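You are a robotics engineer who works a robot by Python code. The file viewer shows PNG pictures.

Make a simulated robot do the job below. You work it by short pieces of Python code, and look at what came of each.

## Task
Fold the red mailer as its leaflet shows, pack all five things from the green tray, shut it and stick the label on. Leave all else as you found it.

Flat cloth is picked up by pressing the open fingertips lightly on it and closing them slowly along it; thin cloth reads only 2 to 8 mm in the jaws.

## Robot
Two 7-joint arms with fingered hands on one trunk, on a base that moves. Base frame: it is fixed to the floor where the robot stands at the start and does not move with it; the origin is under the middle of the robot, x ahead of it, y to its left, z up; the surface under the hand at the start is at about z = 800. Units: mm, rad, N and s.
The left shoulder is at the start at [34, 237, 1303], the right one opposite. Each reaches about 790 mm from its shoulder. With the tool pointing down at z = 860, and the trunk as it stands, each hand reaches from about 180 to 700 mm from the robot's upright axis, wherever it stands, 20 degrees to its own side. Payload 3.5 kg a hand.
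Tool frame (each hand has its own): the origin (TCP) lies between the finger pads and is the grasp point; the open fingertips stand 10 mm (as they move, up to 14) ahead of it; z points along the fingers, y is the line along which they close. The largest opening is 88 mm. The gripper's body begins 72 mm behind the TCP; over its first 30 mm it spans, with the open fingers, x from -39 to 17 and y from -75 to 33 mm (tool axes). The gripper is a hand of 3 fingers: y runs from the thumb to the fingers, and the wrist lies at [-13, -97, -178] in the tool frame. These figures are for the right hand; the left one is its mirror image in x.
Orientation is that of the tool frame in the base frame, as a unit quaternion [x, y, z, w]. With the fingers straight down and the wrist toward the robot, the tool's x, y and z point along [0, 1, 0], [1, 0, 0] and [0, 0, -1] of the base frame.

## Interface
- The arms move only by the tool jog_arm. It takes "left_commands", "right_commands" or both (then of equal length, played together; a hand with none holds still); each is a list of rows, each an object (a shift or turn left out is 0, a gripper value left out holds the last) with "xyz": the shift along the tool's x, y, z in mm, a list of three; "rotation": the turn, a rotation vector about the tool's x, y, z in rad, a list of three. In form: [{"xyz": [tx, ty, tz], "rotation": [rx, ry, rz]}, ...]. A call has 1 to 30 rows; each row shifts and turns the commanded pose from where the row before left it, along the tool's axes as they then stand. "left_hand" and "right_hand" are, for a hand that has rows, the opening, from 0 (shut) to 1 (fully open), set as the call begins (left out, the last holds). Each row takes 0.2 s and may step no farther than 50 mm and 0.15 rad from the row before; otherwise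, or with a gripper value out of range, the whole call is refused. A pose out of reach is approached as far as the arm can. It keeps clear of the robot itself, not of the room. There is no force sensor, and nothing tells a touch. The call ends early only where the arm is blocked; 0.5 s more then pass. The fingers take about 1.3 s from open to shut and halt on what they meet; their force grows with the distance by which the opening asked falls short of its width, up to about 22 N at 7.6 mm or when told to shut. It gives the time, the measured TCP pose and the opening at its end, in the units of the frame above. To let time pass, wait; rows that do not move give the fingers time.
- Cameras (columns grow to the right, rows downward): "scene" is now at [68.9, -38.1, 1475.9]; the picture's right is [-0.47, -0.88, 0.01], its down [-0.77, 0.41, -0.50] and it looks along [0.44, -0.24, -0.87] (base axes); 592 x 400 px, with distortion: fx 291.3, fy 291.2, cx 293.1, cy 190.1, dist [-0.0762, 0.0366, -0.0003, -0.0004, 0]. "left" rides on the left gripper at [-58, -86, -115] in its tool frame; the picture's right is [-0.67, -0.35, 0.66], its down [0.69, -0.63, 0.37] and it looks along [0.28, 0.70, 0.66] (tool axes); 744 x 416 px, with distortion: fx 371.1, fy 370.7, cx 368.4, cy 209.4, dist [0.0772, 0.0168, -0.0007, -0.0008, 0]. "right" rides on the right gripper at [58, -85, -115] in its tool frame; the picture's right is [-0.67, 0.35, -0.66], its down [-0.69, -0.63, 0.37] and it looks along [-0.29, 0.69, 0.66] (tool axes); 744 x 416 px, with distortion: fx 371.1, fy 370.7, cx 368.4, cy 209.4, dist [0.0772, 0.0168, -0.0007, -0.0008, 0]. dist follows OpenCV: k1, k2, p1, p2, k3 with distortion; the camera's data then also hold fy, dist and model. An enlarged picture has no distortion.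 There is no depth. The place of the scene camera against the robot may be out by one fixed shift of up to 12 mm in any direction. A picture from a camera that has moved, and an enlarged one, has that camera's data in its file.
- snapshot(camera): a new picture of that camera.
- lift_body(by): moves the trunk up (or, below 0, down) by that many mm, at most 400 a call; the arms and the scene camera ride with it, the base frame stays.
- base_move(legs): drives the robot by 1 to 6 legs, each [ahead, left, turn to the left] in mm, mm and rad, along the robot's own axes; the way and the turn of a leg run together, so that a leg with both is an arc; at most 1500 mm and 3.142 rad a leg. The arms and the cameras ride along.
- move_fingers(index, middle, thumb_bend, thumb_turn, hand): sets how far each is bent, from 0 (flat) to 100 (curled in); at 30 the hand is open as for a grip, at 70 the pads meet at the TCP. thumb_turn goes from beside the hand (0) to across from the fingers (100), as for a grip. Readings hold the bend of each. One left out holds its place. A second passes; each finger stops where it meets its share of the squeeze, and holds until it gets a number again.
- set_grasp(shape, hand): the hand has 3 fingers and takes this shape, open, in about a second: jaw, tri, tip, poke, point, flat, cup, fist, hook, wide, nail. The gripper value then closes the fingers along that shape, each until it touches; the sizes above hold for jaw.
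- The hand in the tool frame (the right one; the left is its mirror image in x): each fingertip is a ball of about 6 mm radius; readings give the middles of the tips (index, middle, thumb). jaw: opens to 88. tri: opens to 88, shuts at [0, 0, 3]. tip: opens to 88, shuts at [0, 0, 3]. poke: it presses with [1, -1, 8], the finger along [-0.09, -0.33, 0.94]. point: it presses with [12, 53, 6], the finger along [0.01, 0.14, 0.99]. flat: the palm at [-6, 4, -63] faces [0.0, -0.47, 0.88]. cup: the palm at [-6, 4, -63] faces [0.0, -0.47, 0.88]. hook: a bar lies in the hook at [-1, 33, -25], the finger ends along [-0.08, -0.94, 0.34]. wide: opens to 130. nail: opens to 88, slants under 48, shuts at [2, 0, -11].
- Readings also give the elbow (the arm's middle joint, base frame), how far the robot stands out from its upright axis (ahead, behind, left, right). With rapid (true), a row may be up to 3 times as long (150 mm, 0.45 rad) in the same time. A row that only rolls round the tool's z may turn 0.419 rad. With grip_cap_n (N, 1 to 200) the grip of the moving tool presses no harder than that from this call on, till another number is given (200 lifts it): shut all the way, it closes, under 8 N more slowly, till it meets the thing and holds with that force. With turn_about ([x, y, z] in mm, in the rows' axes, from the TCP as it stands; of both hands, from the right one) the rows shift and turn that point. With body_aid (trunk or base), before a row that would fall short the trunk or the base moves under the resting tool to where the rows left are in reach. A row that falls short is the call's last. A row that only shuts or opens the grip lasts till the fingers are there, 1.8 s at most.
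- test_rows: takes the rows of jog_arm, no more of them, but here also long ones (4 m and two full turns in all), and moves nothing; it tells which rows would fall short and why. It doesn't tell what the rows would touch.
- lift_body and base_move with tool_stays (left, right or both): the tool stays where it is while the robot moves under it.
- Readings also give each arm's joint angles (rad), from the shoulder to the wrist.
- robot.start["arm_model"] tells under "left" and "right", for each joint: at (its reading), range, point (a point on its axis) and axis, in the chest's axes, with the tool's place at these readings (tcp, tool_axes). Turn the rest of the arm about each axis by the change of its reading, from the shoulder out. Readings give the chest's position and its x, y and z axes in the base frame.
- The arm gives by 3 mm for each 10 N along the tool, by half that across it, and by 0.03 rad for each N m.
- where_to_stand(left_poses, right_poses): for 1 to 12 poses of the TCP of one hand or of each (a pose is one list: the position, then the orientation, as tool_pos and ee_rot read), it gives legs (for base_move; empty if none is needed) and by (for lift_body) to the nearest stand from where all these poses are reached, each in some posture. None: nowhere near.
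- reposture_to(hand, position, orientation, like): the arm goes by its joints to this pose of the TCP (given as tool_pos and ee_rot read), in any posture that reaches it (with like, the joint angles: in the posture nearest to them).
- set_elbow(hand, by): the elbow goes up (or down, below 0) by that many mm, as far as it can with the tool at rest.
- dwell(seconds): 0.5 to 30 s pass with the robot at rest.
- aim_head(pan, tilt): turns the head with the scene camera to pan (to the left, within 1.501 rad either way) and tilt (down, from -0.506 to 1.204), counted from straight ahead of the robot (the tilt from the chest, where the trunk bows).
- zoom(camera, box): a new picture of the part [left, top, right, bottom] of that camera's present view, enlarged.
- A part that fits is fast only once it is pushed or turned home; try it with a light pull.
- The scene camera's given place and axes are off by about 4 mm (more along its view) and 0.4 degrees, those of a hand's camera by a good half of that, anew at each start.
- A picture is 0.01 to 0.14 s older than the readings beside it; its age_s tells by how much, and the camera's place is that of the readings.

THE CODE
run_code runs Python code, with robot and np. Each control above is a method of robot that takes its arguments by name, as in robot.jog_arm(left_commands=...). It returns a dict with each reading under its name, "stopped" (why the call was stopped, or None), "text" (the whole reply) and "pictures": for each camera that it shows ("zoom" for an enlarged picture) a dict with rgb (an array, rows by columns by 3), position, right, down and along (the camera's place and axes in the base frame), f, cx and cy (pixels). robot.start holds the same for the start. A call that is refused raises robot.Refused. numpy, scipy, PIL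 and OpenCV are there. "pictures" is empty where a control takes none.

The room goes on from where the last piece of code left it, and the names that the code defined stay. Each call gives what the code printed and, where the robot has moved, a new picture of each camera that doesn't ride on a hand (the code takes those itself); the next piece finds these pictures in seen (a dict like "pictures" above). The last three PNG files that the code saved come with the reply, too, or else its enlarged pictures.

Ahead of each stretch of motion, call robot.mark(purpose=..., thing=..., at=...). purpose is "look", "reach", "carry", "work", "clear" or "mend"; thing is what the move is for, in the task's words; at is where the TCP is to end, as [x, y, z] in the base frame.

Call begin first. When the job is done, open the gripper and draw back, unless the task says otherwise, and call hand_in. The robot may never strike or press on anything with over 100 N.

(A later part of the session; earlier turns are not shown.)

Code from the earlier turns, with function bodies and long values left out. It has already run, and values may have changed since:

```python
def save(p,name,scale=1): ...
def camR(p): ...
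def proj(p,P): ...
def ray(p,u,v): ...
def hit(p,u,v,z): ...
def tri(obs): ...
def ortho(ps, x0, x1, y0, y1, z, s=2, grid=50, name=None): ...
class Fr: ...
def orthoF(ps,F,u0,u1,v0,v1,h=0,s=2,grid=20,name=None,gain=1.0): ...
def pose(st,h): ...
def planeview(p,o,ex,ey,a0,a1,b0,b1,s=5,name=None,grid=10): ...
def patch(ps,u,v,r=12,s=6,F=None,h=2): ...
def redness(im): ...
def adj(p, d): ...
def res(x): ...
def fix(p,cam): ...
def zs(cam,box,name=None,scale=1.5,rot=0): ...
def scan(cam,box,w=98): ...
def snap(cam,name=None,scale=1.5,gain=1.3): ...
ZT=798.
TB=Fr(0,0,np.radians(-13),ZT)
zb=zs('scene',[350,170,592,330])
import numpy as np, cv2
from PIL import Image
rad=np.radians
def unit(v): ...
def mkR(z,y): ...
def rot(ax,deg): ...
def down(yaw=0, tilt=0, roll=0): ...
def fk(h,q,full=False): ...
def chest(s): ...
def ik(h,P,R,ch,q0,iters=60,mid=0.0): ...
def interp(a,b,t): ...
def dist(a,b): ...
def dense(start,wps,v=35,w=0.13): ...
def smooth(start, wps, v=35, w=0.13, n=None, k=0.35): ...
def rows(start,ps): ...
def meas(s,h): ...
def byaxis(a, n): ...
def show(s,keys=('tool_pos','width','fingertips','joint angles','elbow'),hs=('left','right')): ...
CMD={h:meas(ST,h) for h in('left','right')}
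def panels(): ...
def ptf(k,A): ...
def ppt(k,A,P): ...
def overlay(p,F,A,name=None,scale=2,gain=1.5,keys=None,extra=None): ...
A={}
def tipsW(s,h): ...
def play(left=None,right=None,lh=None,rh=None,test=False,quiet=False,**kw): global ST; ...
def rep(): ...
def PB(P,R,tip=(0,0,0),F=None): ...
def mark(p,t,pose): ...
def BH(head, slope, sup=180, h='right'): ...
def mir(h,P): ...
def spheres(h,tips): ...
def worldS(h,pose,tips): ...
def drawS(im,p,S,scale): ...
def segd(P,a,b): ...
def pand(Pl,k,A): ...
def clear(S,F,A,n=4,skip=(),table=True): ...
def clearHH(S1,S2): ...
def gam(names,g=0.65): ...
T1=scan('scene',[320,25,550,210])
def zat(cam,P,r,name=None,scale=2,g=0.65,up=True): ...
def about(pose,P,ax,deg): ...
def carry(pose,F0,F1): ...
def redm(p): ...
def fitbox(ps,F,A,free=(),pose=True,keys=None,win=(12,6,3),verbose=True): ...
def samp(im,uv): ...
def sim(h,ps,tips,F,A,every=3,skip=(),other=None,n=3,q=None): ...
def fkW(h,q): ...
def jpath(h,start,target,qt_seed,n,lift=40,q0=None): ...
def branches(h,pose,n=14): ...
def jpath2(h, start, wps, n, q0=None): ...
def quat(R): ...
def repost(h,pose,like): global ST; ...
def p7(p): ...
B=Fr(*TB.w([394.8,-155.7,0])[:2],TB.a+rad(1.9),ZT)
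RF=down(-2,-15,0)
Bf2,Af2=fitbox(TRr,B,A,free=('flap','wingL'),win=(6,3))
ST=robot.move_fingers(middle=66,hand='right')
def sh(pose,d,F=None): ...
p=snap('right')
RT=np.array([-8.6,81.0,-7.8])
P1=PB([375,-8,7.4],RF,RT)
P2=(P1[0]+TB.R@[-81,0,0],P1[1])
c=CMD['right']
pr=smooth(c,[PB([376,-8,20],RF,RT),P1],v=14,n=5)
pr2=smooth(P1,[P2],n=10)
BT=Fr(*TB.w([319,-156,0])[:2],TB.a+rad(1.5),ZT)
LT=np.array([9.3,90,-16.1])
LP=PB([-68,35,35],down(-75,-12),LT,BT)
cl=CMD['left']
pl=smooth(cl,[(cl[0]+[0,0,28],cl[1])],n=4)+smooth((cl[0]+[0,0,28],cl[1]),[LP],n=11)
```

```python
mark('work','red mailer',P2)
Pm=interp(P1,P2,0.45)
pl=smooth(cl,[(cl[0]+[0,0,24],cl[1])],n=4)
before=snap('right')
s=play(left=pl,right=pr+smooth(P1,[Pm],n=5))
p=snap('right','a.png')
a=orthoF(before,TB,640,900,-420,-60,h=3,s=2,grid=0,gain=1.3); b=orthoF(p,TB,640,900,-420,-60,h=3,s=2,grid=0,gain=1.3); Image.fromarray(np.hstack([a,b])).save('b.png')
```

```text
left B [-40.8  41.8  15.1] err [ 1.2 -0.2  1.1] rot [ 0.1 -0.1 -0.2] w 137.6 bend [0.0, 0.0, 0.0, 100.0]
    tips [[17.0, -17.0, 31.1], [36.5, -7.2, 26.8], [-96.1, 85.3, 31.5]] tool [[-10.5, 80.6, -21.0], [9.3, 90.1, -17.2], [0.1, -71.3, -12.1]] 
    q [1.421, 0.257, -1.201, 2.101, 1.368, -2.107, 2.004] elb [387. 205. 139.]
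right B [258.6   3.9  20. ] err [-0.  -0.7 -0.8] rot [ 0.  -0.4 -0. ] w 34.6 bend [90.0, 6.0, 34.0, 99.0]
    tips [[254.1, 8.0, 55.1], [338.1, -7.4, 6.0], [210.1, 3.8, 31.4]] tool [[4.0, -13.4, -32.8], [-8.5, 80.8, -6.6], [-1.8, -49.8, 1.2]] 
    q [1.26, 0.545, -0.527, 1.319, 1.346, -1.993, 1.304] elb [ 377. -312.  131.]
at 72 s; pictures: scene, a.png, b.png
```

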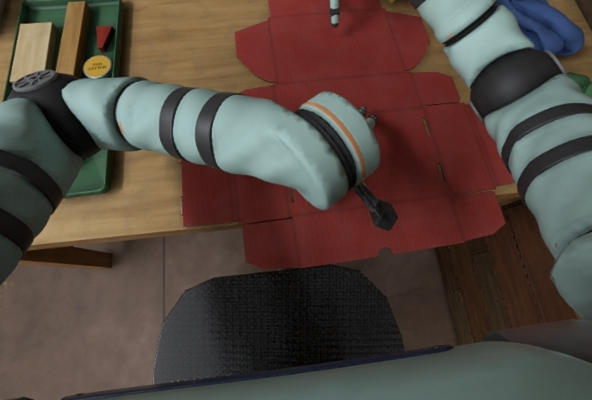

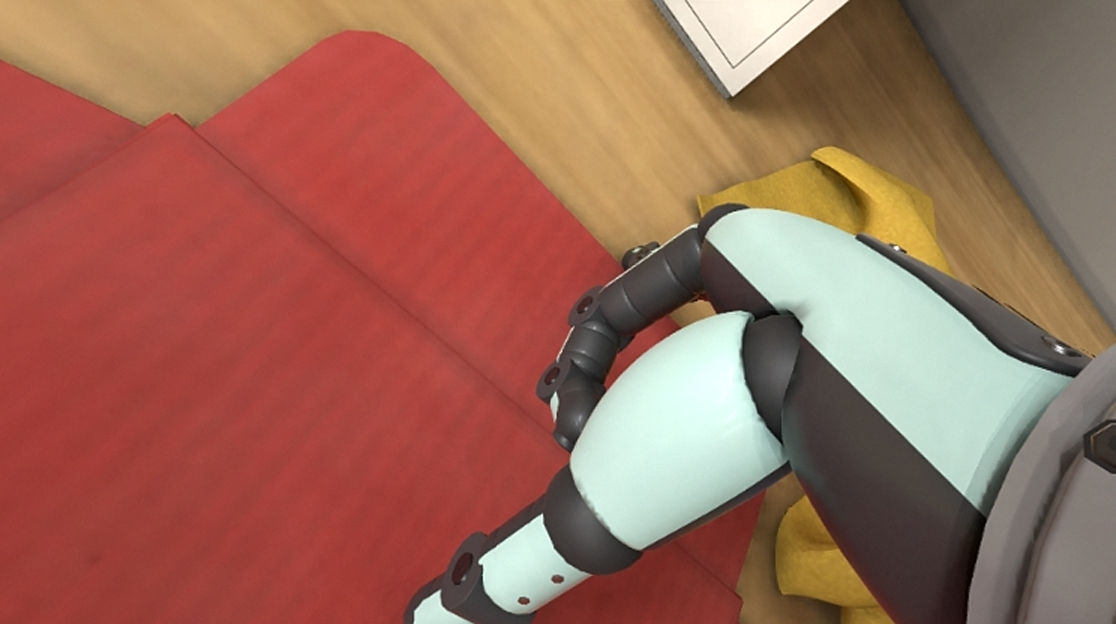

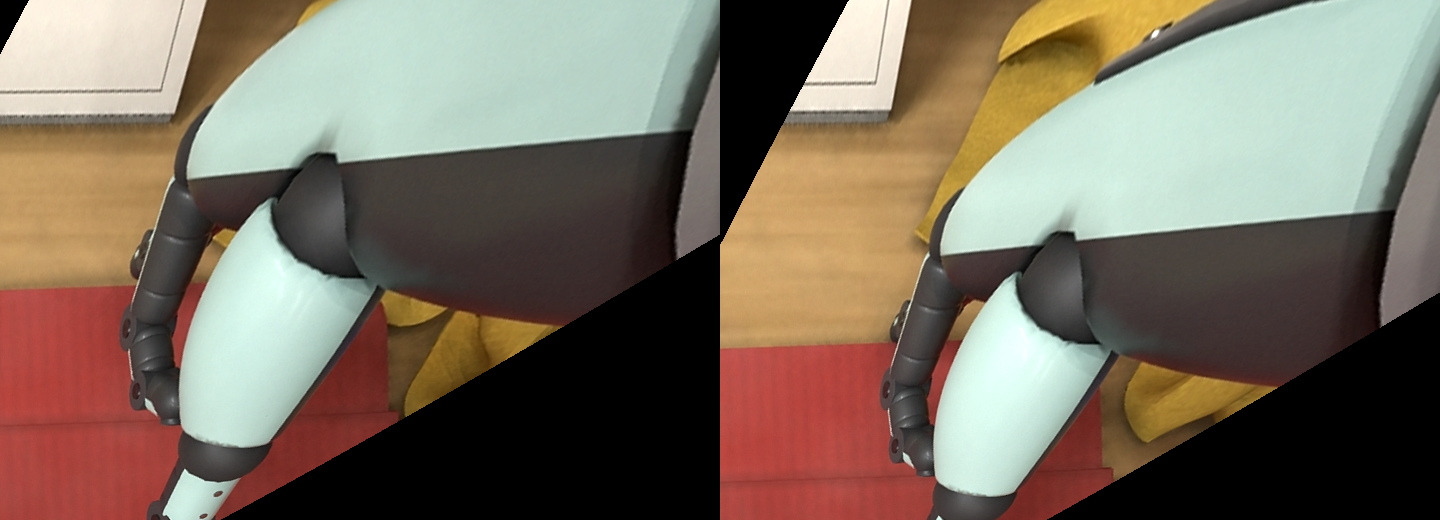

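```python
up=sh(P2,[6,0,45])
s=play(right=smooth(Pm,[P2],n=6)+smooth(P2,[up],n=3))
p=snap('right','a.png')
zsn=zs('scene',[170,0,540,310]); B,_=fitbox(zsn,BT,A,win=(15,8,4,3)); overlay(zsn,B,A,'b.png',2);
```

```text
left B [-40.8  41.6  15. ] err [ 1.2 -0.4  1. ] rot [ 0.1 -0.1 -0.2] w 137.6 bend [0.0, 0.0, 0.0, 100.0]
    tips [[16.9, -17.2, 31.0], [34.9, -7.1, 25.9], [-96.2, 85.2, 31.4]] tool [[-10.5, 80.6, -21.0], [8.5, 88.9, -16.3], [0.1, -71.3, -12.1]] 
    q [1.421, 0.257, -1.201, 2.101, 1.368, -2.107, 2.004] elb [381. 208. 133.]
right B [221.    5.6  64.6] err [ 0.9 -0.5 -1.2] rot [ 0.3 -0.  -0.1] w 34.6 bend [90.0, 7.0, 34.0, 99.0]
    tips [[216.7, 9.5, 99.8], [298.2, -6.3, 49.6], [172.6, 5.5, 76.3]] tool [[4.0, -13.4, -32.8], [-9.1, 78.8, -5.6], [-1.8, -49.8, 1.2]] 
    q [1.267, 0.634, -0.529, 1.545, 1.58, -2.224, 1.555] elb [ 375. -333.  147.]
fit n 244 med 0.86 TB [ 320.2 -154.1] ang 1.65 {}
at 75 s; pictures: scene, a.png, b.png
```

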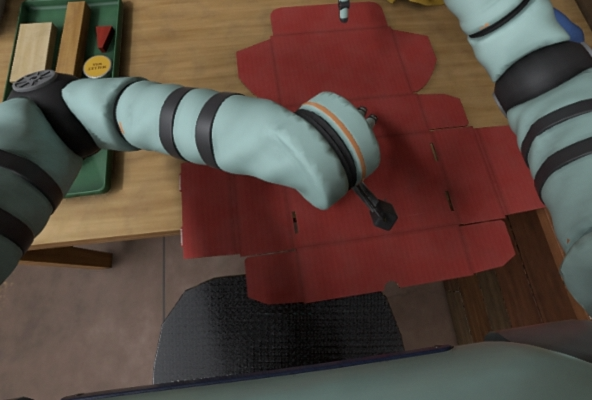

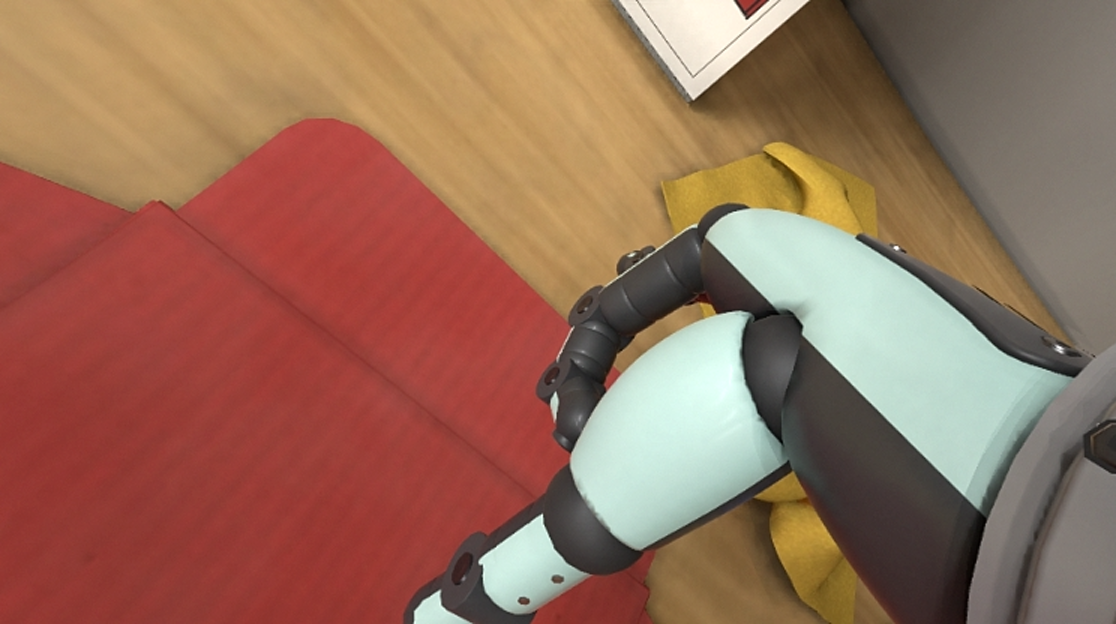

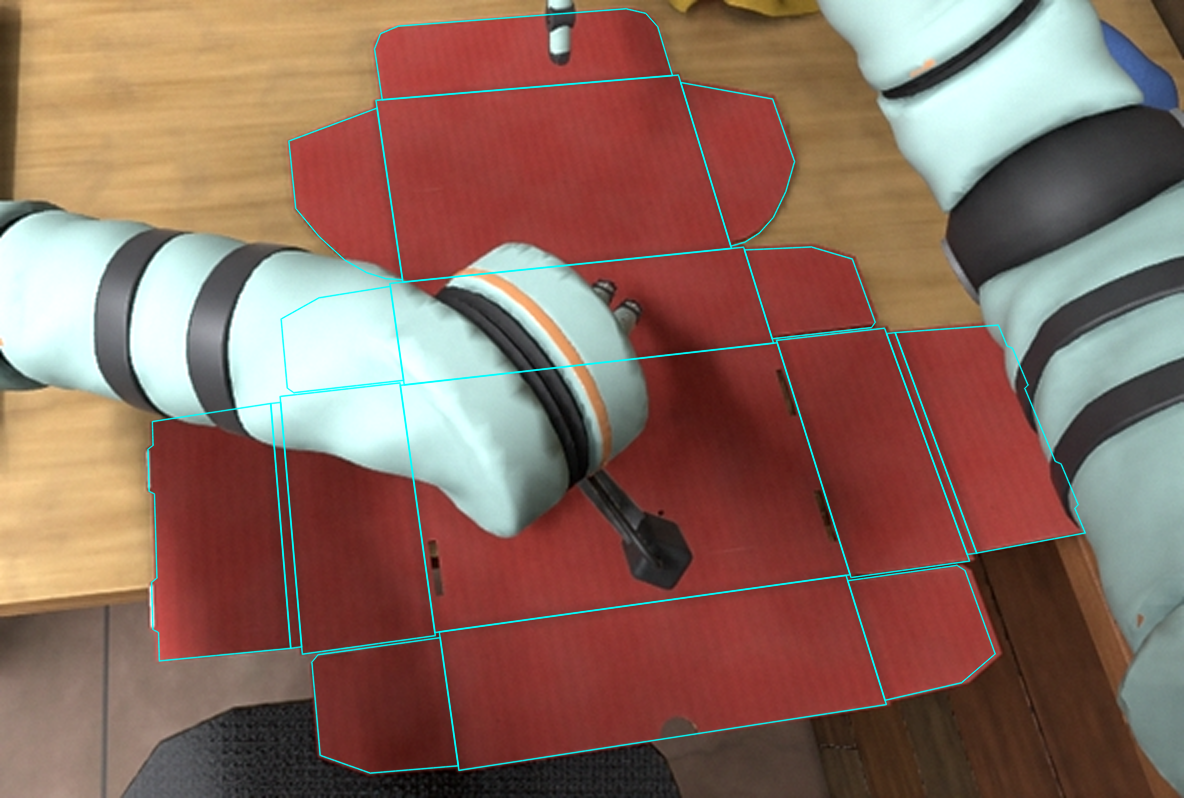

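```python
robot.mark(purpose='reach',thing='back wall of the red mailer',at=[float(x) for x in B.w([140,-170,30]).round(0)])
ST=robot.lift_body(by=140); print(ST['stopped'],ST['chest position'],ST['chest axes'])
CMD={h:meas(ST,h) for h in('left','right')}; rep()
zc=zs('scene',[440,190,592,345],'a.png',2)
p=snap('right','b.png')
```

```text
None [0.0, -1.3, 1202.9] [[0.9707, -0.2234, -0.0884], [0.2243, 0.9745, 0.0008], [0.086, -0.0206, 0.9961]]
left B [ 34.6  39.2 153.4] err [0. 0. 0.] rot [0. 0. 0.] w 137.6 bend [0.0, 0.0, 0.0, 100.0]
    tips [[92.8, -19.1, 169.3], [110.8, -8.9, 164.1], [-21.2, 82.2, 169.9]] tool [[-10.5, 80.6, -21.0], [8.5, 88.9, -16.3], [0.1, -71.3, -12.1]] 
    q [1.388, 0.312, -1.321, 1.948, 1.278, -1.723, 1.805] elb [347. 227. 339.]
right B [297.1   2.4 203.5] err [0. 0. 0.] rot [0. 0. 0.] w 34.6 bend [90.0, 7.0, 34.0, 99.0]
    tips [[293.0, 6.6, 238.7], [374.3, -9.0, 188.1], [248.8, 2.1, 215.5]] tool [[4.0, -13.4, -32.8], [-9.1, 78.8, -5.6], [-1.8, -49.8, 1.2]] 
    q [1.265, 0.59, -0.764, 1.211, 1.504, -1.855, 1.288] elb [ 335. -322.  343.]
at 77 s; pictures: scene, a.png, b.png
```

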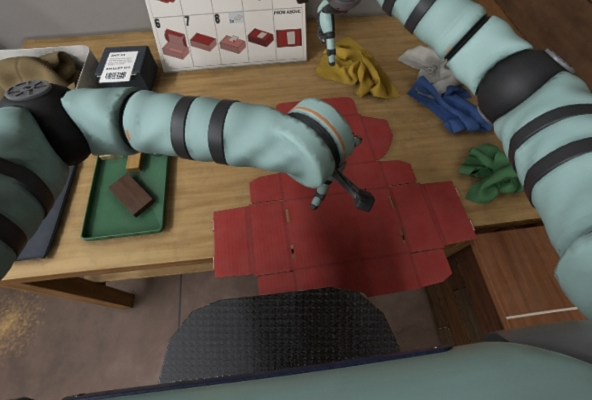

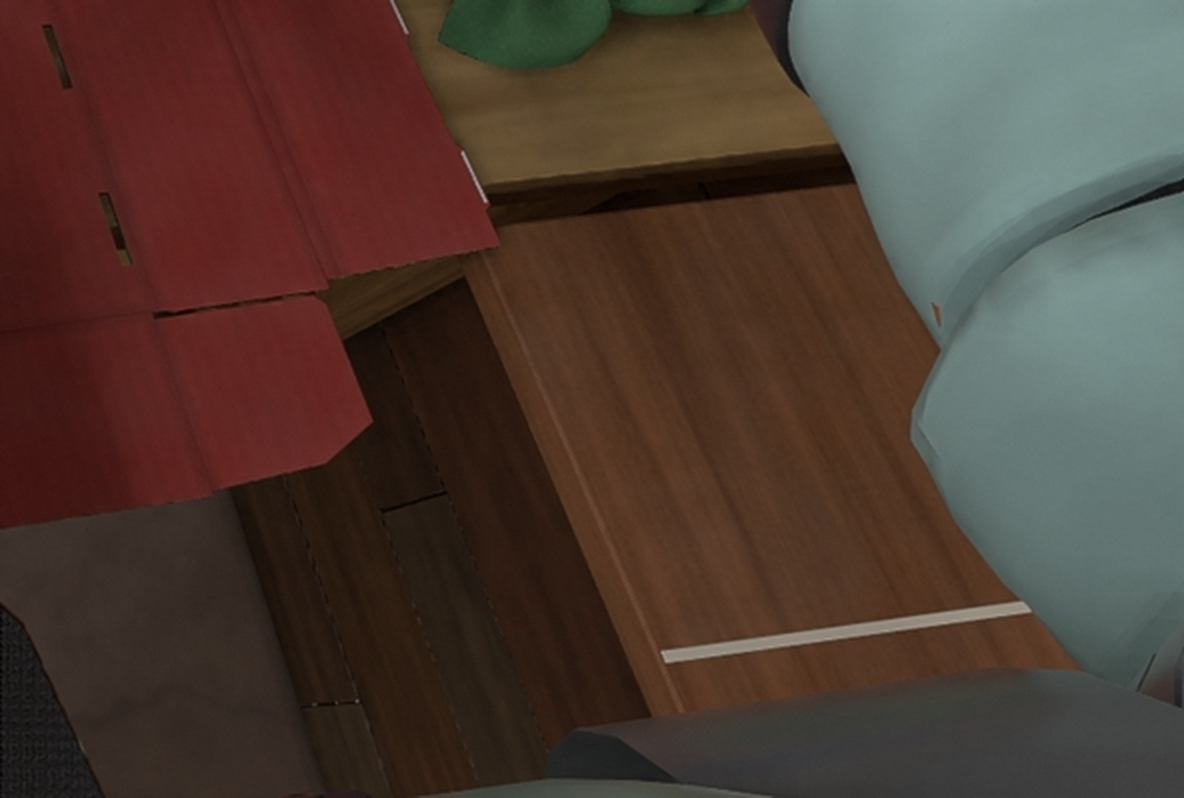

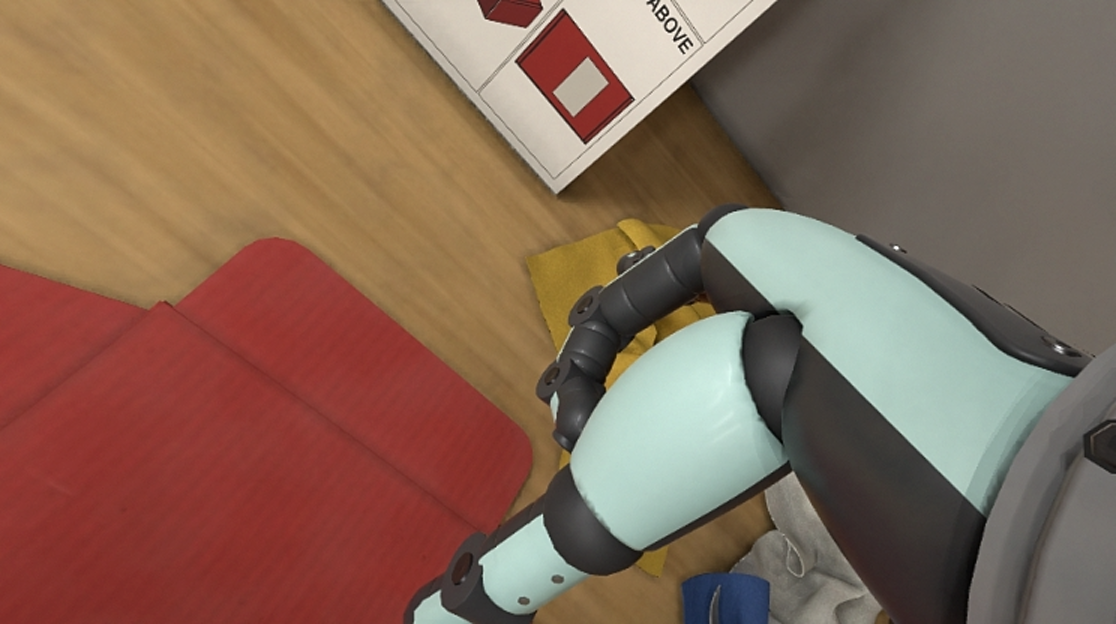

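```python
for z_ in(600,700,750,798):
    print(z_,'first',TB.l(hit(zb,350/2,290/2,z_)).round(0),TB.l(hit(zb,385/2,360/2,z_)).round(0),'now',TB.l(hit(zc,490/2,262/2,z_)).round(0),TB.l(hit(zc,680/2,708/2,z_)).round(0),TB.l(hit(zc,600/2,212/2,z_)).round(0))
T4=scan('scene',[300,15,560,235])
o1=orthoF(T4,TB,260,980,-680,-120,h=5,s=1.3,grid=50,gain=1.5,name='c.png'); o0=orthoF(T1,TB,260,980,-680,-120,h=5,s=1.3,grid=50,gain=1.5)
Image.fromarray(np.hstack([o0,np.asarray(Image.open('c.png'))])).save('b.png')
def cen(o,kind):
    o=o.astype(float); r,g,b_=o[...,0],o[...,1],o[...,2]
    m=((b_<0.33*r)&(g>0.6*r)&(r>60)) if kind=='y' else ((g>1.25*r)&(g>1.15*b_))
    yy,xx=np.nonzero(m); return round(980-yy.mean()/1.3),round(-120-xx.mean()/1.3),len(xx)
print(cen(o0,'y'),cen(o1,'y'),cen(o0,'g'),cen(o1,'g'))
```

```text
600 first [ 312. -545. -198.] [ 259. -544. -198.] now [ 296. -570. -198.] [  69. -570. -198.] [ 318. -646. -198.]
700 first [ 285. -486.  -98.] [ 239. -485.  -98.] now [ 273. -499.  -98.] [  75. -499.  -98.] [ 292. -565.  -98.]
750 first [ 272. -456.  -48.] [ 228. -455.  -48.] now [ 262. -463.  -48.] [  78. -463.  -48.] [ 279. -524.  -48.]
798 first [ 259. -428.    0.] [ 218. -427.    0.] now [ 250. -429.    0.] [  80. -429.    0.] [ 266. -485.    0.]
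(819, -302, 37074) (792, -288, 49354) (404, -536, 39212) (412, -532, 28610)
at 77 s; pictures: c.png, b.png
```

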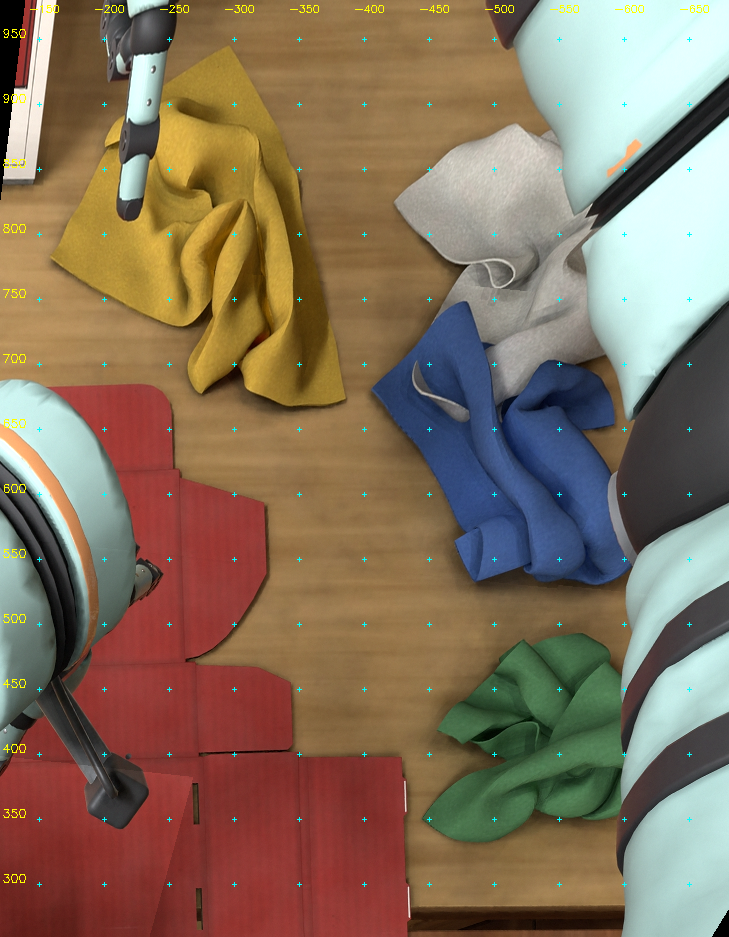

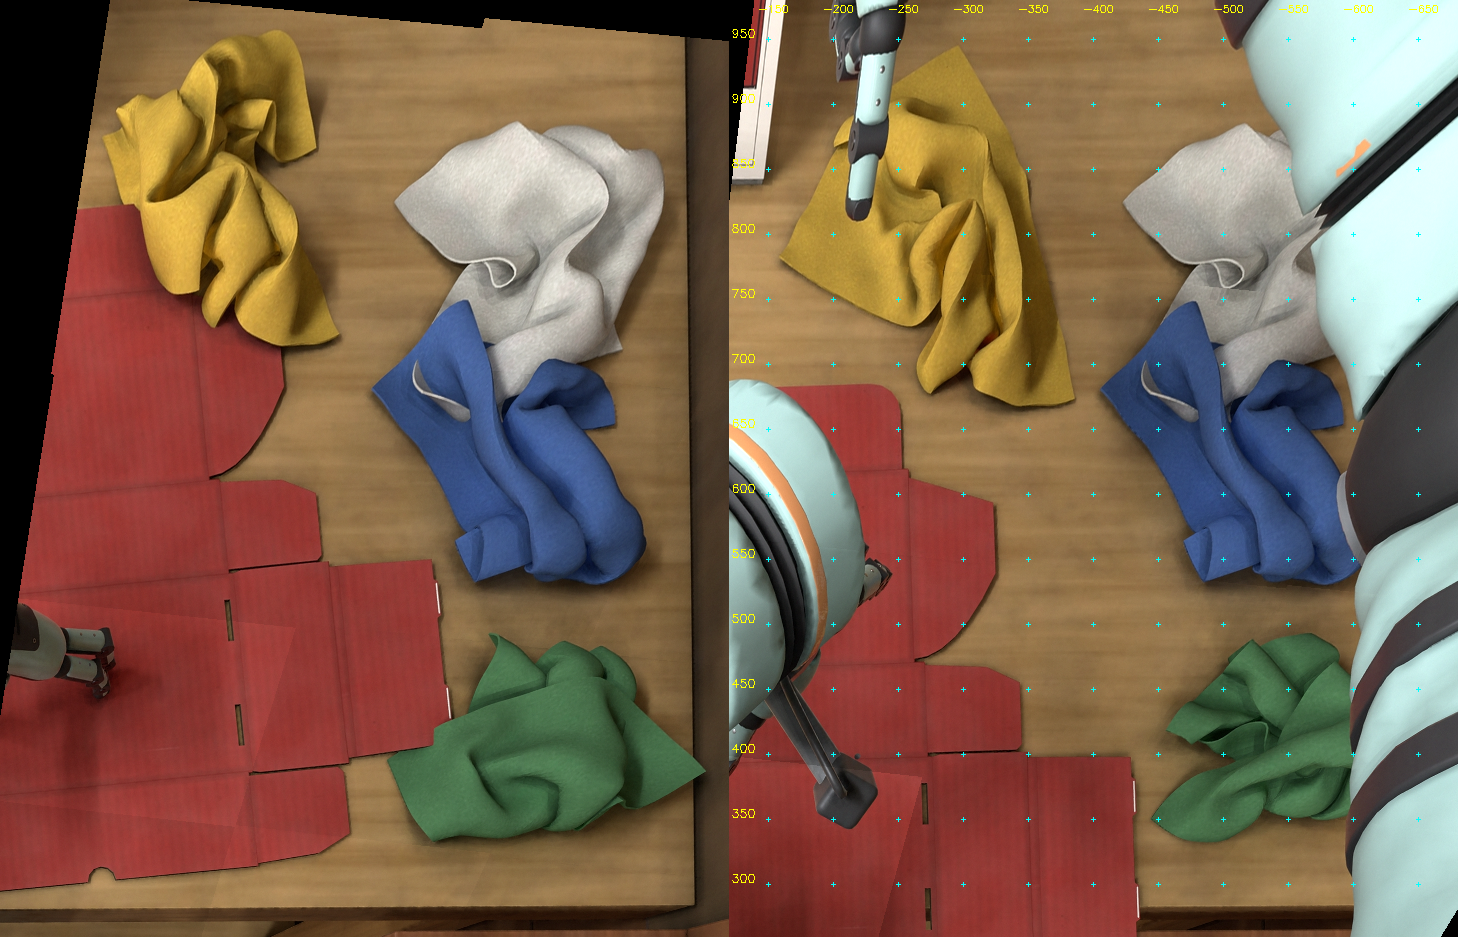

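```python
JO=robot.start['right_fingertips']
FT=np.array([-1.6,49.3,2.7])
RI0=PB([166,-205,15],BH(90,36,180),FT)
LT=np.array([9.3,90,-16.5]); RLP=down(-75,-12)
LP=PB([-69,40,18],RLP,LT)
pr=jpath2('right',CMD['right'],[(PB([200,-170,110],BH(65,45,120),FT),[0.8,0.9,-0.6,1.3,2.1,-1.5,1.6]),(RI0,[0.5,1.0,-0.5,1.3,2.6,-1.5,1.9])],14)
pl=smooth(CMD['left'],[PB([-60,40,70],RLP,LT),LP],n=len(pr))
def wallpose(th,s_=92,v=-103,off=8.5):
    t=rad(th); P=[76.7+s_*np.cos(t)+off*np.sin(t),v,1+s_*np.sin(t)-off*np.cos(t)]
    return PB(P,BH(90,np.interp(th,[12,35,90],[36,25,22]),np.interp(th,[12,90,125],[180,105,90])),FT)
ths=[14,25,40,60,80,100,120]
arc=[wallpose(t) for t in ths]
play(left=pl,right=pr+[PB([166,-103,15],BH(90,36,180),FT)]+arc,test=True)
q=sim('right',pr,JO,B,A,every=3); sim('left',pl,ST['left_fingertips'],B,A,every=4)
LH3=PB([15,70,5],down(-55,-10),LT)
sim('right',arc,JO,B,[{'back':t} for t in ths],every=1,q=q,n=5,other=worldS('left',LH3,ST['left_fingertips']))
for t in(110,120,130): sim('left',[LH3],ST['left_fingertips'],B,{'back':t},skip=('indexT','middleT','middle2','index2'))
```

```text
wp [ 0.49  1.1  -0.36  1.41  2.27 -1.4   1.33] 0.0 0.0
  wp [ 0.82  0.82 -0.62  0.4   2.75 -2.06  1.71] 0.0 0.0
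every row is in reach
left fingertips at the last pose, as now bent (base frame): [[196.0, -163.0, 824.0], [216.0, -168.0, 818.0], [197.0, -12.0, 847.0]]
right fingertips at the last pose, as now bent (base frame): [[254.0, -382.0, 914.0], [322.0, -327.0, 871.0], [206.0, -371.0, 908.0]]
0 [ 1.21  0.61 -0.73  1.22  1.53 -1.81  1.26] e0 elb [ 333. -331.  333.] wr [ 568. -175.  390.] [('flap:middleT', 165), ('flap:indexT', 167), ('table:middleT', 167)] 
3 [ 0.94  0.77 -0.55  1.38  1.7  -1.65  1.25] e0 elb [ 282. -397.  290.] wr [ 538. -279.  343.] [('lid:middleT', 126), ('flap:middleT', 127), ('table:middleT', 128)] 
6 [ 0.64  0.93 -0.36  1.51  1.92 -1.51  1.27] e0 elb [ 211. -453.  266.] wr [ 485. -378.  307.] [('lid:middleT', 116), ('wingR:middleT', 116), ('table:middleT', 118)] 
9 [ 0.47  1.02 -0.25  1.46  2.16 -1.48  1.35] e0 elb [ 166. -480.  265.] wr [ 452. -455.  277.] [('wingR:middleT', 102), ('table:middleT', 104), ('wingR:middle2', 105)] 
12 [ 0.52  1.   -0.31  1.15  2.37 -1.62  1.47] e0 elb [ 177. -474.  265.] wr [ 460. -510.  231.] [('table:middleT', 66), ('table:middle2', 67), ('wingR:middleT', 70)] 
15 [ 0.69  0.88 -0.45  0.69  2.58 -1.9   1.63] e0 elb [ 224. -440.  263.] wr [ 479. -539.  175.] [('table:middle2', 21), ('table:middleT', 21), ('table:index2', 24)] 
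17 [ 0.81  0.8  -0.51  0.4   2.66 -2.09  1.74] e0 elb [ 255. -413.  267.] wr [ 486. -541.  154.] [('table:middle2', 7), ('table:index2', 8), ('table:middleT', 8)] 
0 [ 1.37  0.32 -1.33  1.96  1.26 -1.7   1.77] e0 elb [349. 231. 332.] wr [288. -50. 334.] [('back:middleT', 150), ('table:middleT', 152), ('base:middleT', 153)] 
4 [ 1.3   0.38 -1.38  2.08  1.22 -1.63  1.62] e0 elb [344. 255. 317.] wr [267. -22. 314.] [('base:middleT', 122), ('back:middleT', 124), ('table:middleT', 124)] 
8 [ 1.25  0.43 -1.45  2.17  1.19 -1.56  1.45] e0 elb [337. 275. 303.] wr [246.   3. 293.] [('base:middleT', 94), ('table:middleT', 96), ('base:indexT', 100)] 
12 [ 1.18  0.46 -1.53  2.24  1.14 -1.48  1.28] e0 elb [327. 291. 287.] wr [225.  23. 267.] [('base:middleT', 62), ('table:middleT', 65), ('base:indexT', 68)] 
16 [ 1.08  0.45 -1.62  2.18  1.   -1.41  1.19] e0 elb [309. 296. 255.] wr [212.  28. 221.] [('base:middleT', 14), ('front:middleT', 15), ('front:indexT', 20)] 
17 [ 1.06  0.44 -1.62  2.16  0.98 -1.4   1.18] e0 elb [307. 296. 251.] wr [211.  28. 215.] [('base:middleT', 8), ('front:middleT', 9), ('front:indexT', 14)] 
0 [ 0.61  0.82 -0.51  0.99  2.51 -1.71  1.86] e0 elb [ 211. -429.  235.] wr [ 485. -441.  150.] [('wingR:index1', -8), ('wingR:middle1', -2), ('wingR:middle2', -1), ('lid:middle2', -1), ('lid:middleT', 0)] ('middleT', 'middleT', 211)
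1 [ 0.59  0.8  -0.45  0.96  2.6  -1.81  1.69] e0 elb [ 207. -428.  231.] wr [ 481. -454.  148.] [('wingR:index1', -6), ('wingR:middle1', -1), ('lid:middle2', 0), ('wingR:middle2', 0), ('lid:middleT', 0)] ('middleT', 'middleT', 210)
2 [ 0.54  0.8  -0.36  1.    2.68 -1.89  1.49] e0 elb [ 196. -432.  225.] wr [ 471. -465.  149.] [('lid:middleT', -1), ('wingR:middle2', 1), ('lid:middle2', 1), ('wingR:index1', 1), ('lid:indexT', 2)] ('middleT', 'middleT', 207)
3 [ 0.44  0.83 -0.26  1.16  2.67 -1.91  1.25] e0 elb [ 169. -444.  219.] wr [ 450. -469.  164.] [('wingR:palm', -3), ('lid:middleT', -1), ('wingR:middle2', 2), ('lid:middle2', 2), ('lid:indexT', 2)] ('middleT', 'middleT', 202)
4 [ 0.32  0.82 -0.14  1.3   2.66 -1.95  0.99] e0 elb [ 139. -450.  208.] wr [ 423. -472.  171.] [('wingR:palm', -6), ('lid:middleT', -2), ('lid:indexT', 2), ('wingR:middle2', 3), ('lid:middle2', 3)] ('middleT', 'middleT', 194)
5 [ 0.21  0.8  -0.05  1.42  2.64 -1.98  0.8 ] e0 elb [ 109. -451.  198.] wr [ 394. -474.  171.] [('lid:middleT', -2), ('wingR:thumb1', -1), ('lid:indexT', 2), ('wingR:middle2', 3), ('lid:middle2', 3)] ('middleT', 'middleT', 185)
6 [ 0.11  0.77  0.02  1.51  2.62 -2.    0.66] e0 elb [  79. -448.  188.] wr [ 364. -475.  162.] [('wingR:thumb1', -4), ('lid:middleT', -4), ('lid:middle2', 2), ('wingR:middle2', 2), ('wingR:middleT', 2)] ('middleT', 'index2', 173)
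0 [ 1.03  0.52 -1.59  2.09  0.87 -1.39  1.42] e0 elb [299. 320. 250.] wr [243.  43. 196.] [('earFL:thumbT', 19), ('outL:thumbT', 19), ('topL:thumbT', 21)] 
0 [ 1.03  0.52 -1.59  2.09  0.87 -1.39  1.42] e0 elb [299. 320. 250.] wr [243.  43. 196.] [('wingL:neck', 3), ('wingL:flange', 6), ('wingL:wrist', 9)] 
0 [ 1.03  0.52 -1.59  2.09  0.87 -1.39  1.42] e0 elb [299. 320. 250.] wr [243.  43. 196.] [('wingL:neck', -13), ('wingL:flange', -10), ('wingL:palm', -1)]
at 77 s; pictures: scene
```

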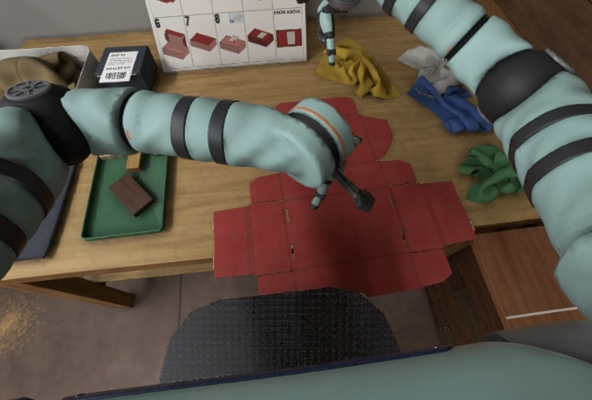

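```python
RI0=PB([166,-174,16],BH(90,36,180),FT)
pr=jpath2('right',CMD['right'],[(PB([195,-165,110],BH(65,45,120),FT),[0.8,0.9,-0.6,1.3,2.1,-1.5,1.6]),(RI0,[0.5,1.0,-0.5,1.3,2.6,-1.5,1.9])],14)
pl=smooth(CMD['left'],[PB([-60,40,70],RLP,LT),LP],n=len(pr))
q=sim('right',pr[-4:],JO,B,A,every=1,q=np.array([0.5,1.0,-0.3,1.2,2.4,-1.6,1.5]))
mark('reach','back wall of the red mailer',RI0)
s=play(left=pl,right=pr,rh=1.0,grip_cap_n=200)
z=zs('scene',[200,90,520,310]); B,_=fitbox(z,B,A,win=(6,3)); overlay(z,B,A,'a.png',2.2,extra=np.r_[tipsW(ST,'left'),tipsW(ST,'right')])
overlay(snap('right'),B,A,'b.png',2,gain=1.2);
```

```text
wp [ 0.47  1.1  -0.36  1.45  2.26 -1.38  1.34] 0.0 0.0
  wp [ 0.71  0.87 -0.61  0.71  2.69 -1.88  1.78] 0.0 0.0
0 [ 0.55  0.96 -0.4   1.04  2.48 -1.7   1.63] e0 elb [ 189. -463.  258.] wr [ 465. -509.  197.] [('table:middle2', 39), ('table:middleT', 40), ('table:index2', 44)] 
1 [ 0.61  0.92 -0.45  0.91  2.55 -1.78  1.69] e0 elb [ 203. -452.  256.] wr [ 473. -511.  179.] [('table:middle2', 25), ('table:middleT', 26), ('table:index2', 29)] 
2 [ 0.67  0.87 -0.5   0.77  2.61 -1.87  1.77] e0 elb [ 220. -438.  255.] wr [ 482. -511.  162.] [('table:middle2', 13), ('table:middleT', 14), ('table:index2', 14)] 
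3 [ 0.7   0.85 -0.52  0.71  2.64 -1.92  1.81] e0 elb [ 228. -431.  254.] wr [ 485. -510.  155.] [('table:middle2', 8), ('table:index2', 9), ('table:middleT', 9)] 
left B [-102.4  126.9   22.3] err [-0.7  1.   1.7] rot [ 0.1 -0.  -0.2] w 137.6 bend [0.0, 0.0, 0.0, 100.0]
    tips [[-91.3, 43.8, 26.0], [-71.1, 41.8, 19.7], [-119.5, 191.9, 49.0]] tool [[-10.5, 80.6, -21.0], [8.5, 88.9, -16.3], [0.1, -71.3, -12.1]] 
    q [1.068, 0.45, -1.618, 2.185, 0.986, -1.412, 1.187] elb [304. 294. 253.]
right B [ 166.5 -178.7   66.1] err [-1.1 -0.   0.9] rot [ 0.1 -0.3  0.1] w 82.2 bend [31.0, 30.0, 33.0, 97.0]
    tips [[172.0, -173.6, 18.4], [158.2, -173.9, 16.6], [165.9, -179.5, 115.9]] tool [[5.3, 47.9, 3.1], [-8.6, 49.6, 2.8], [-0.4, -49.8, 1.3]] 
    q [0.672, 0.85, -0.482, 0.757, 2.609, -1.92, 1.836] elb [ 218. -435.  250.]
fit n 288 med 0.58 TB [ 318.5 -156.1] ang 1.85 {}
at 82 s; pictures: scene, a.png, b.png
```

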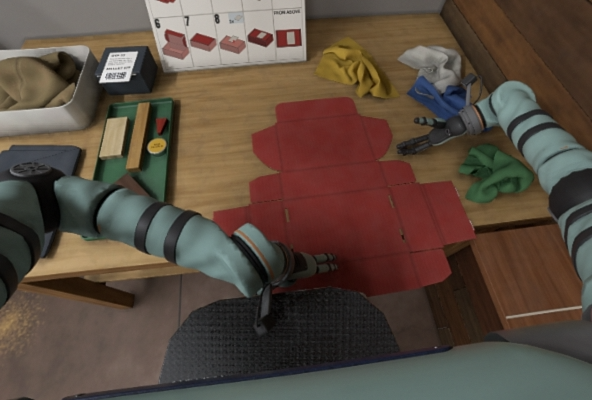

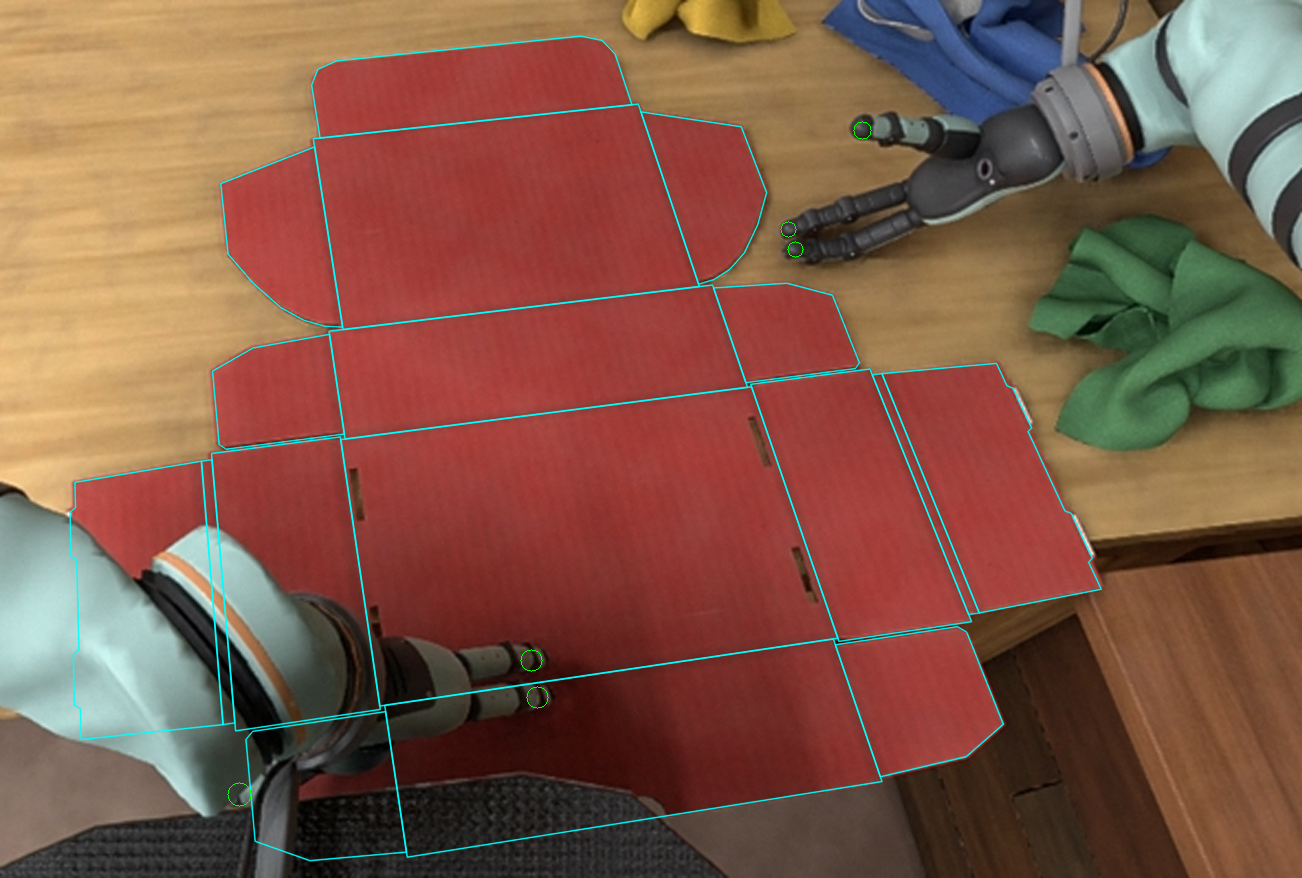

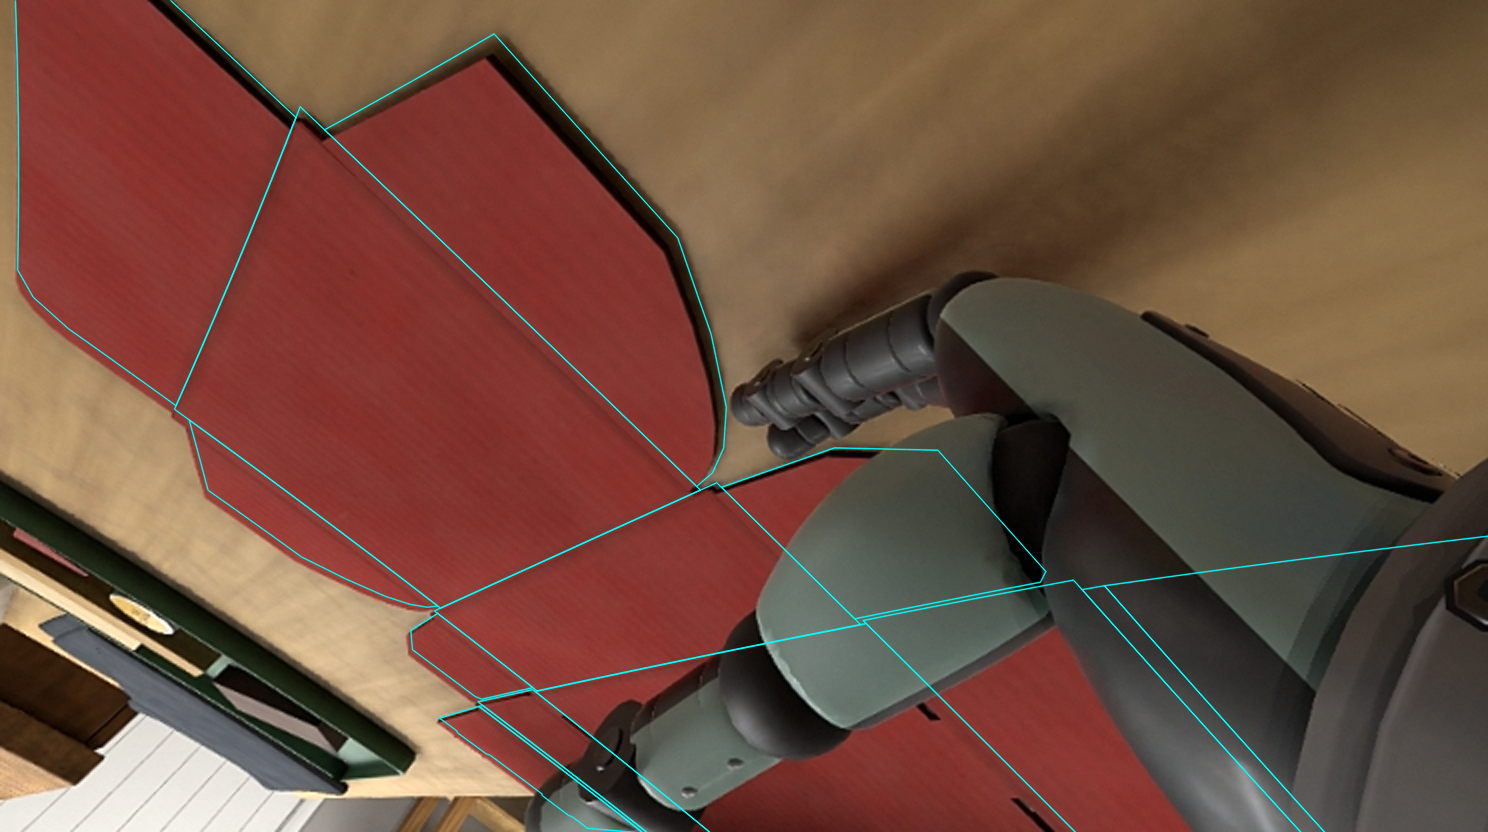

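```python
c=CMD['left']; pl=[sh(c,d) for d in([1,0,-5],[2,0,-9],[2.3,0,-12],[2.6,0,-15],[3,0,-17.5],[3.3,0,-19.5])]
mark('work','red mailer',pl[-1])
s=play(left=pl)
z=zs('scene',[200,70,520,310]); overlay(z,B,A,'a.png',2.2,extra=np.r_[tipsW(ST,'left'),tipsW(ST,'right')])
snap('right','b.png');
```

```text
left B [-97.  127.8   5.9] err [-0.8 -0.4  4.8] rot [-0.6 -0.1 -0.4] w 137.6 bend [0.0, 0.0, 0.0, 100.0]
    tips [[-86.5, 44.6, 10.6], [-66.3, 42.3, 4.4], [-113.6, 193.2, 31.8]] tool [[-10.5, 80.6, -21.0], [8.5, 88.9, -16.3], [0.1, -71.3, -12.1]] 
    q [1.033, 0.45, -1.634, 2.135, 0.929, -1.351, 1.136] elb [298. 297. 244.]
right B [ 167.4 -177.4   66.1] err [-1.3  0.   0.9] rot [ 0.1 -0.3  0.1] w 82.2 bend [31.0, 30.0, 33.0, 97.0]
    tips [[172.9, -172.3, 18.4], [159.0, -172.5, 16.6], [166.8, -178.1, 115.9]] tool [[5.3, 47.9, 3.1], [-8.6, 49.6, 2.8], [-0.4, -49.8, 1.3]] 
    q [0.672, 0.85, -0.482, 0.754, 2.609, -1.92, 1.836] elb [ 218. -435.  250.]
at 83 s; pictures: scene, a.png, b.png
```

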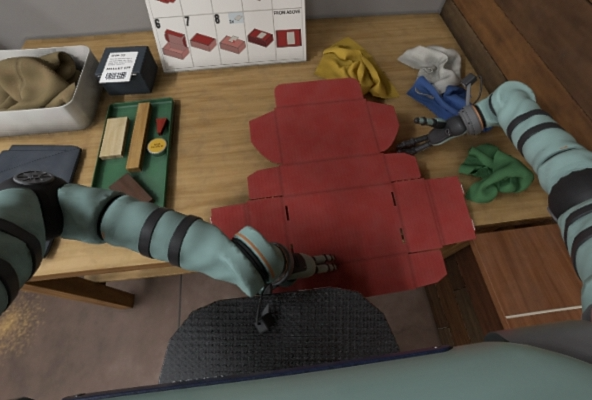

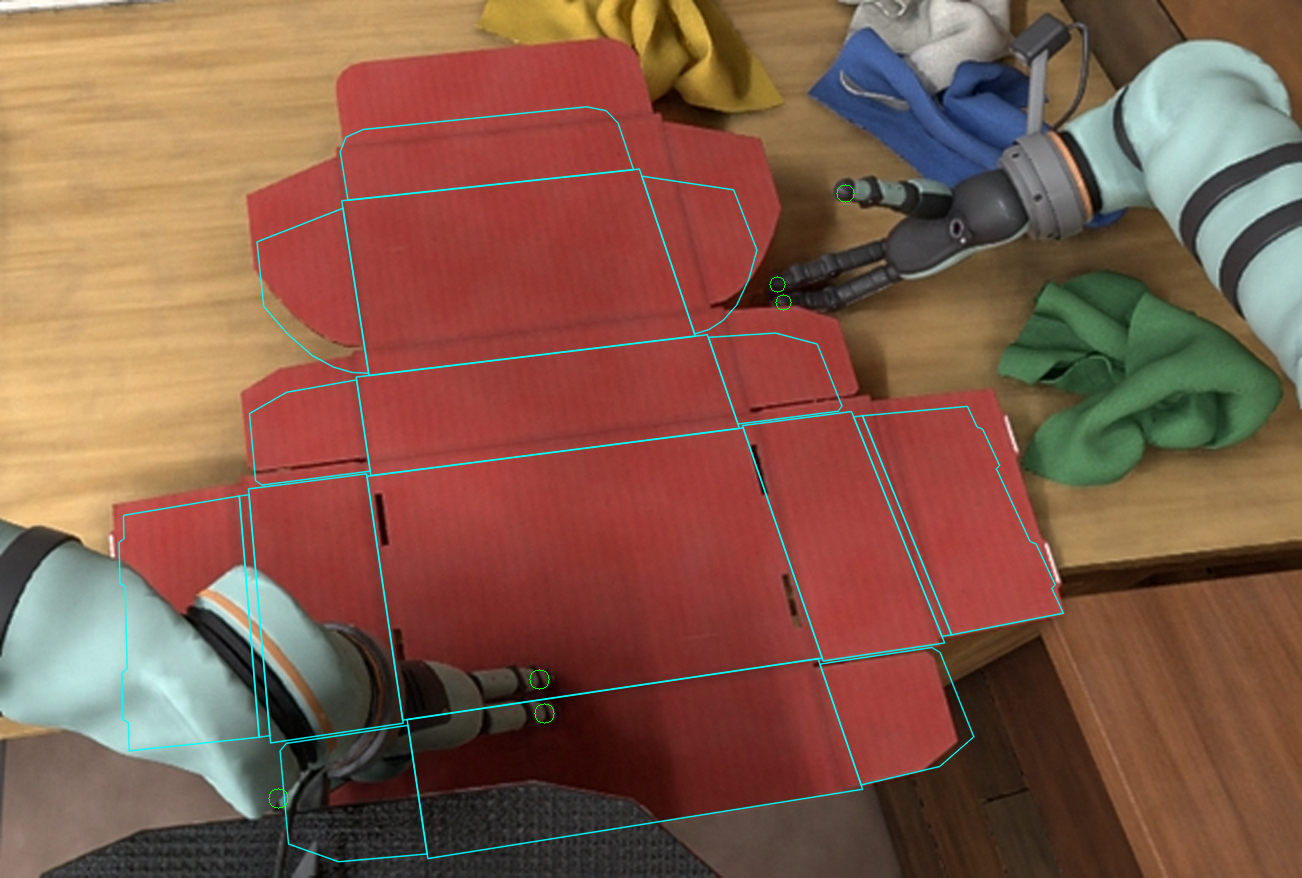

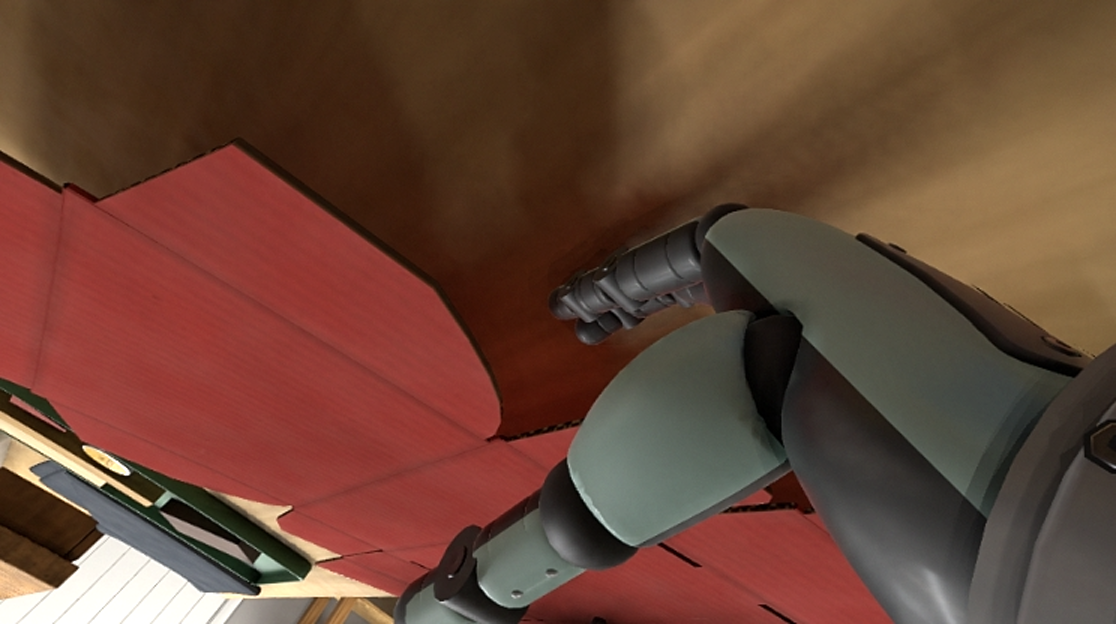

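```python
pr_=snap('right')
for nm,(a,b) in {'apex':((712,305),(490,438)),'wingfar':((762,138),(234,144)),'wingnear':((779,210),(428,286)),'lidcorner':((661,114),(66,190))}.items():
    X,e=tri([(z,a[0]/2.2,a[1]/2.2),(pr_,b[0]/1.5,b[1]/1.5)]); print(nm,B.l(X).round(1),e)
```

```text
apex [ 147.8 -113.1   39.8] [np.float64(0.2), np.float64(0.2)]
wingfar [ 262.4 -175.6   63.1] [np.float64(0.1), np.float64(0.1)]
wingnear [ 209.9 -173.5   52.3] [np.float64(1.3), np.float64(1.3)]
lidcorner [ 291.  -111.4   65.8] [np.float64(0.1), np.float64(0.1)]
at 83 s; pictures: none, as the robot has not moved
```

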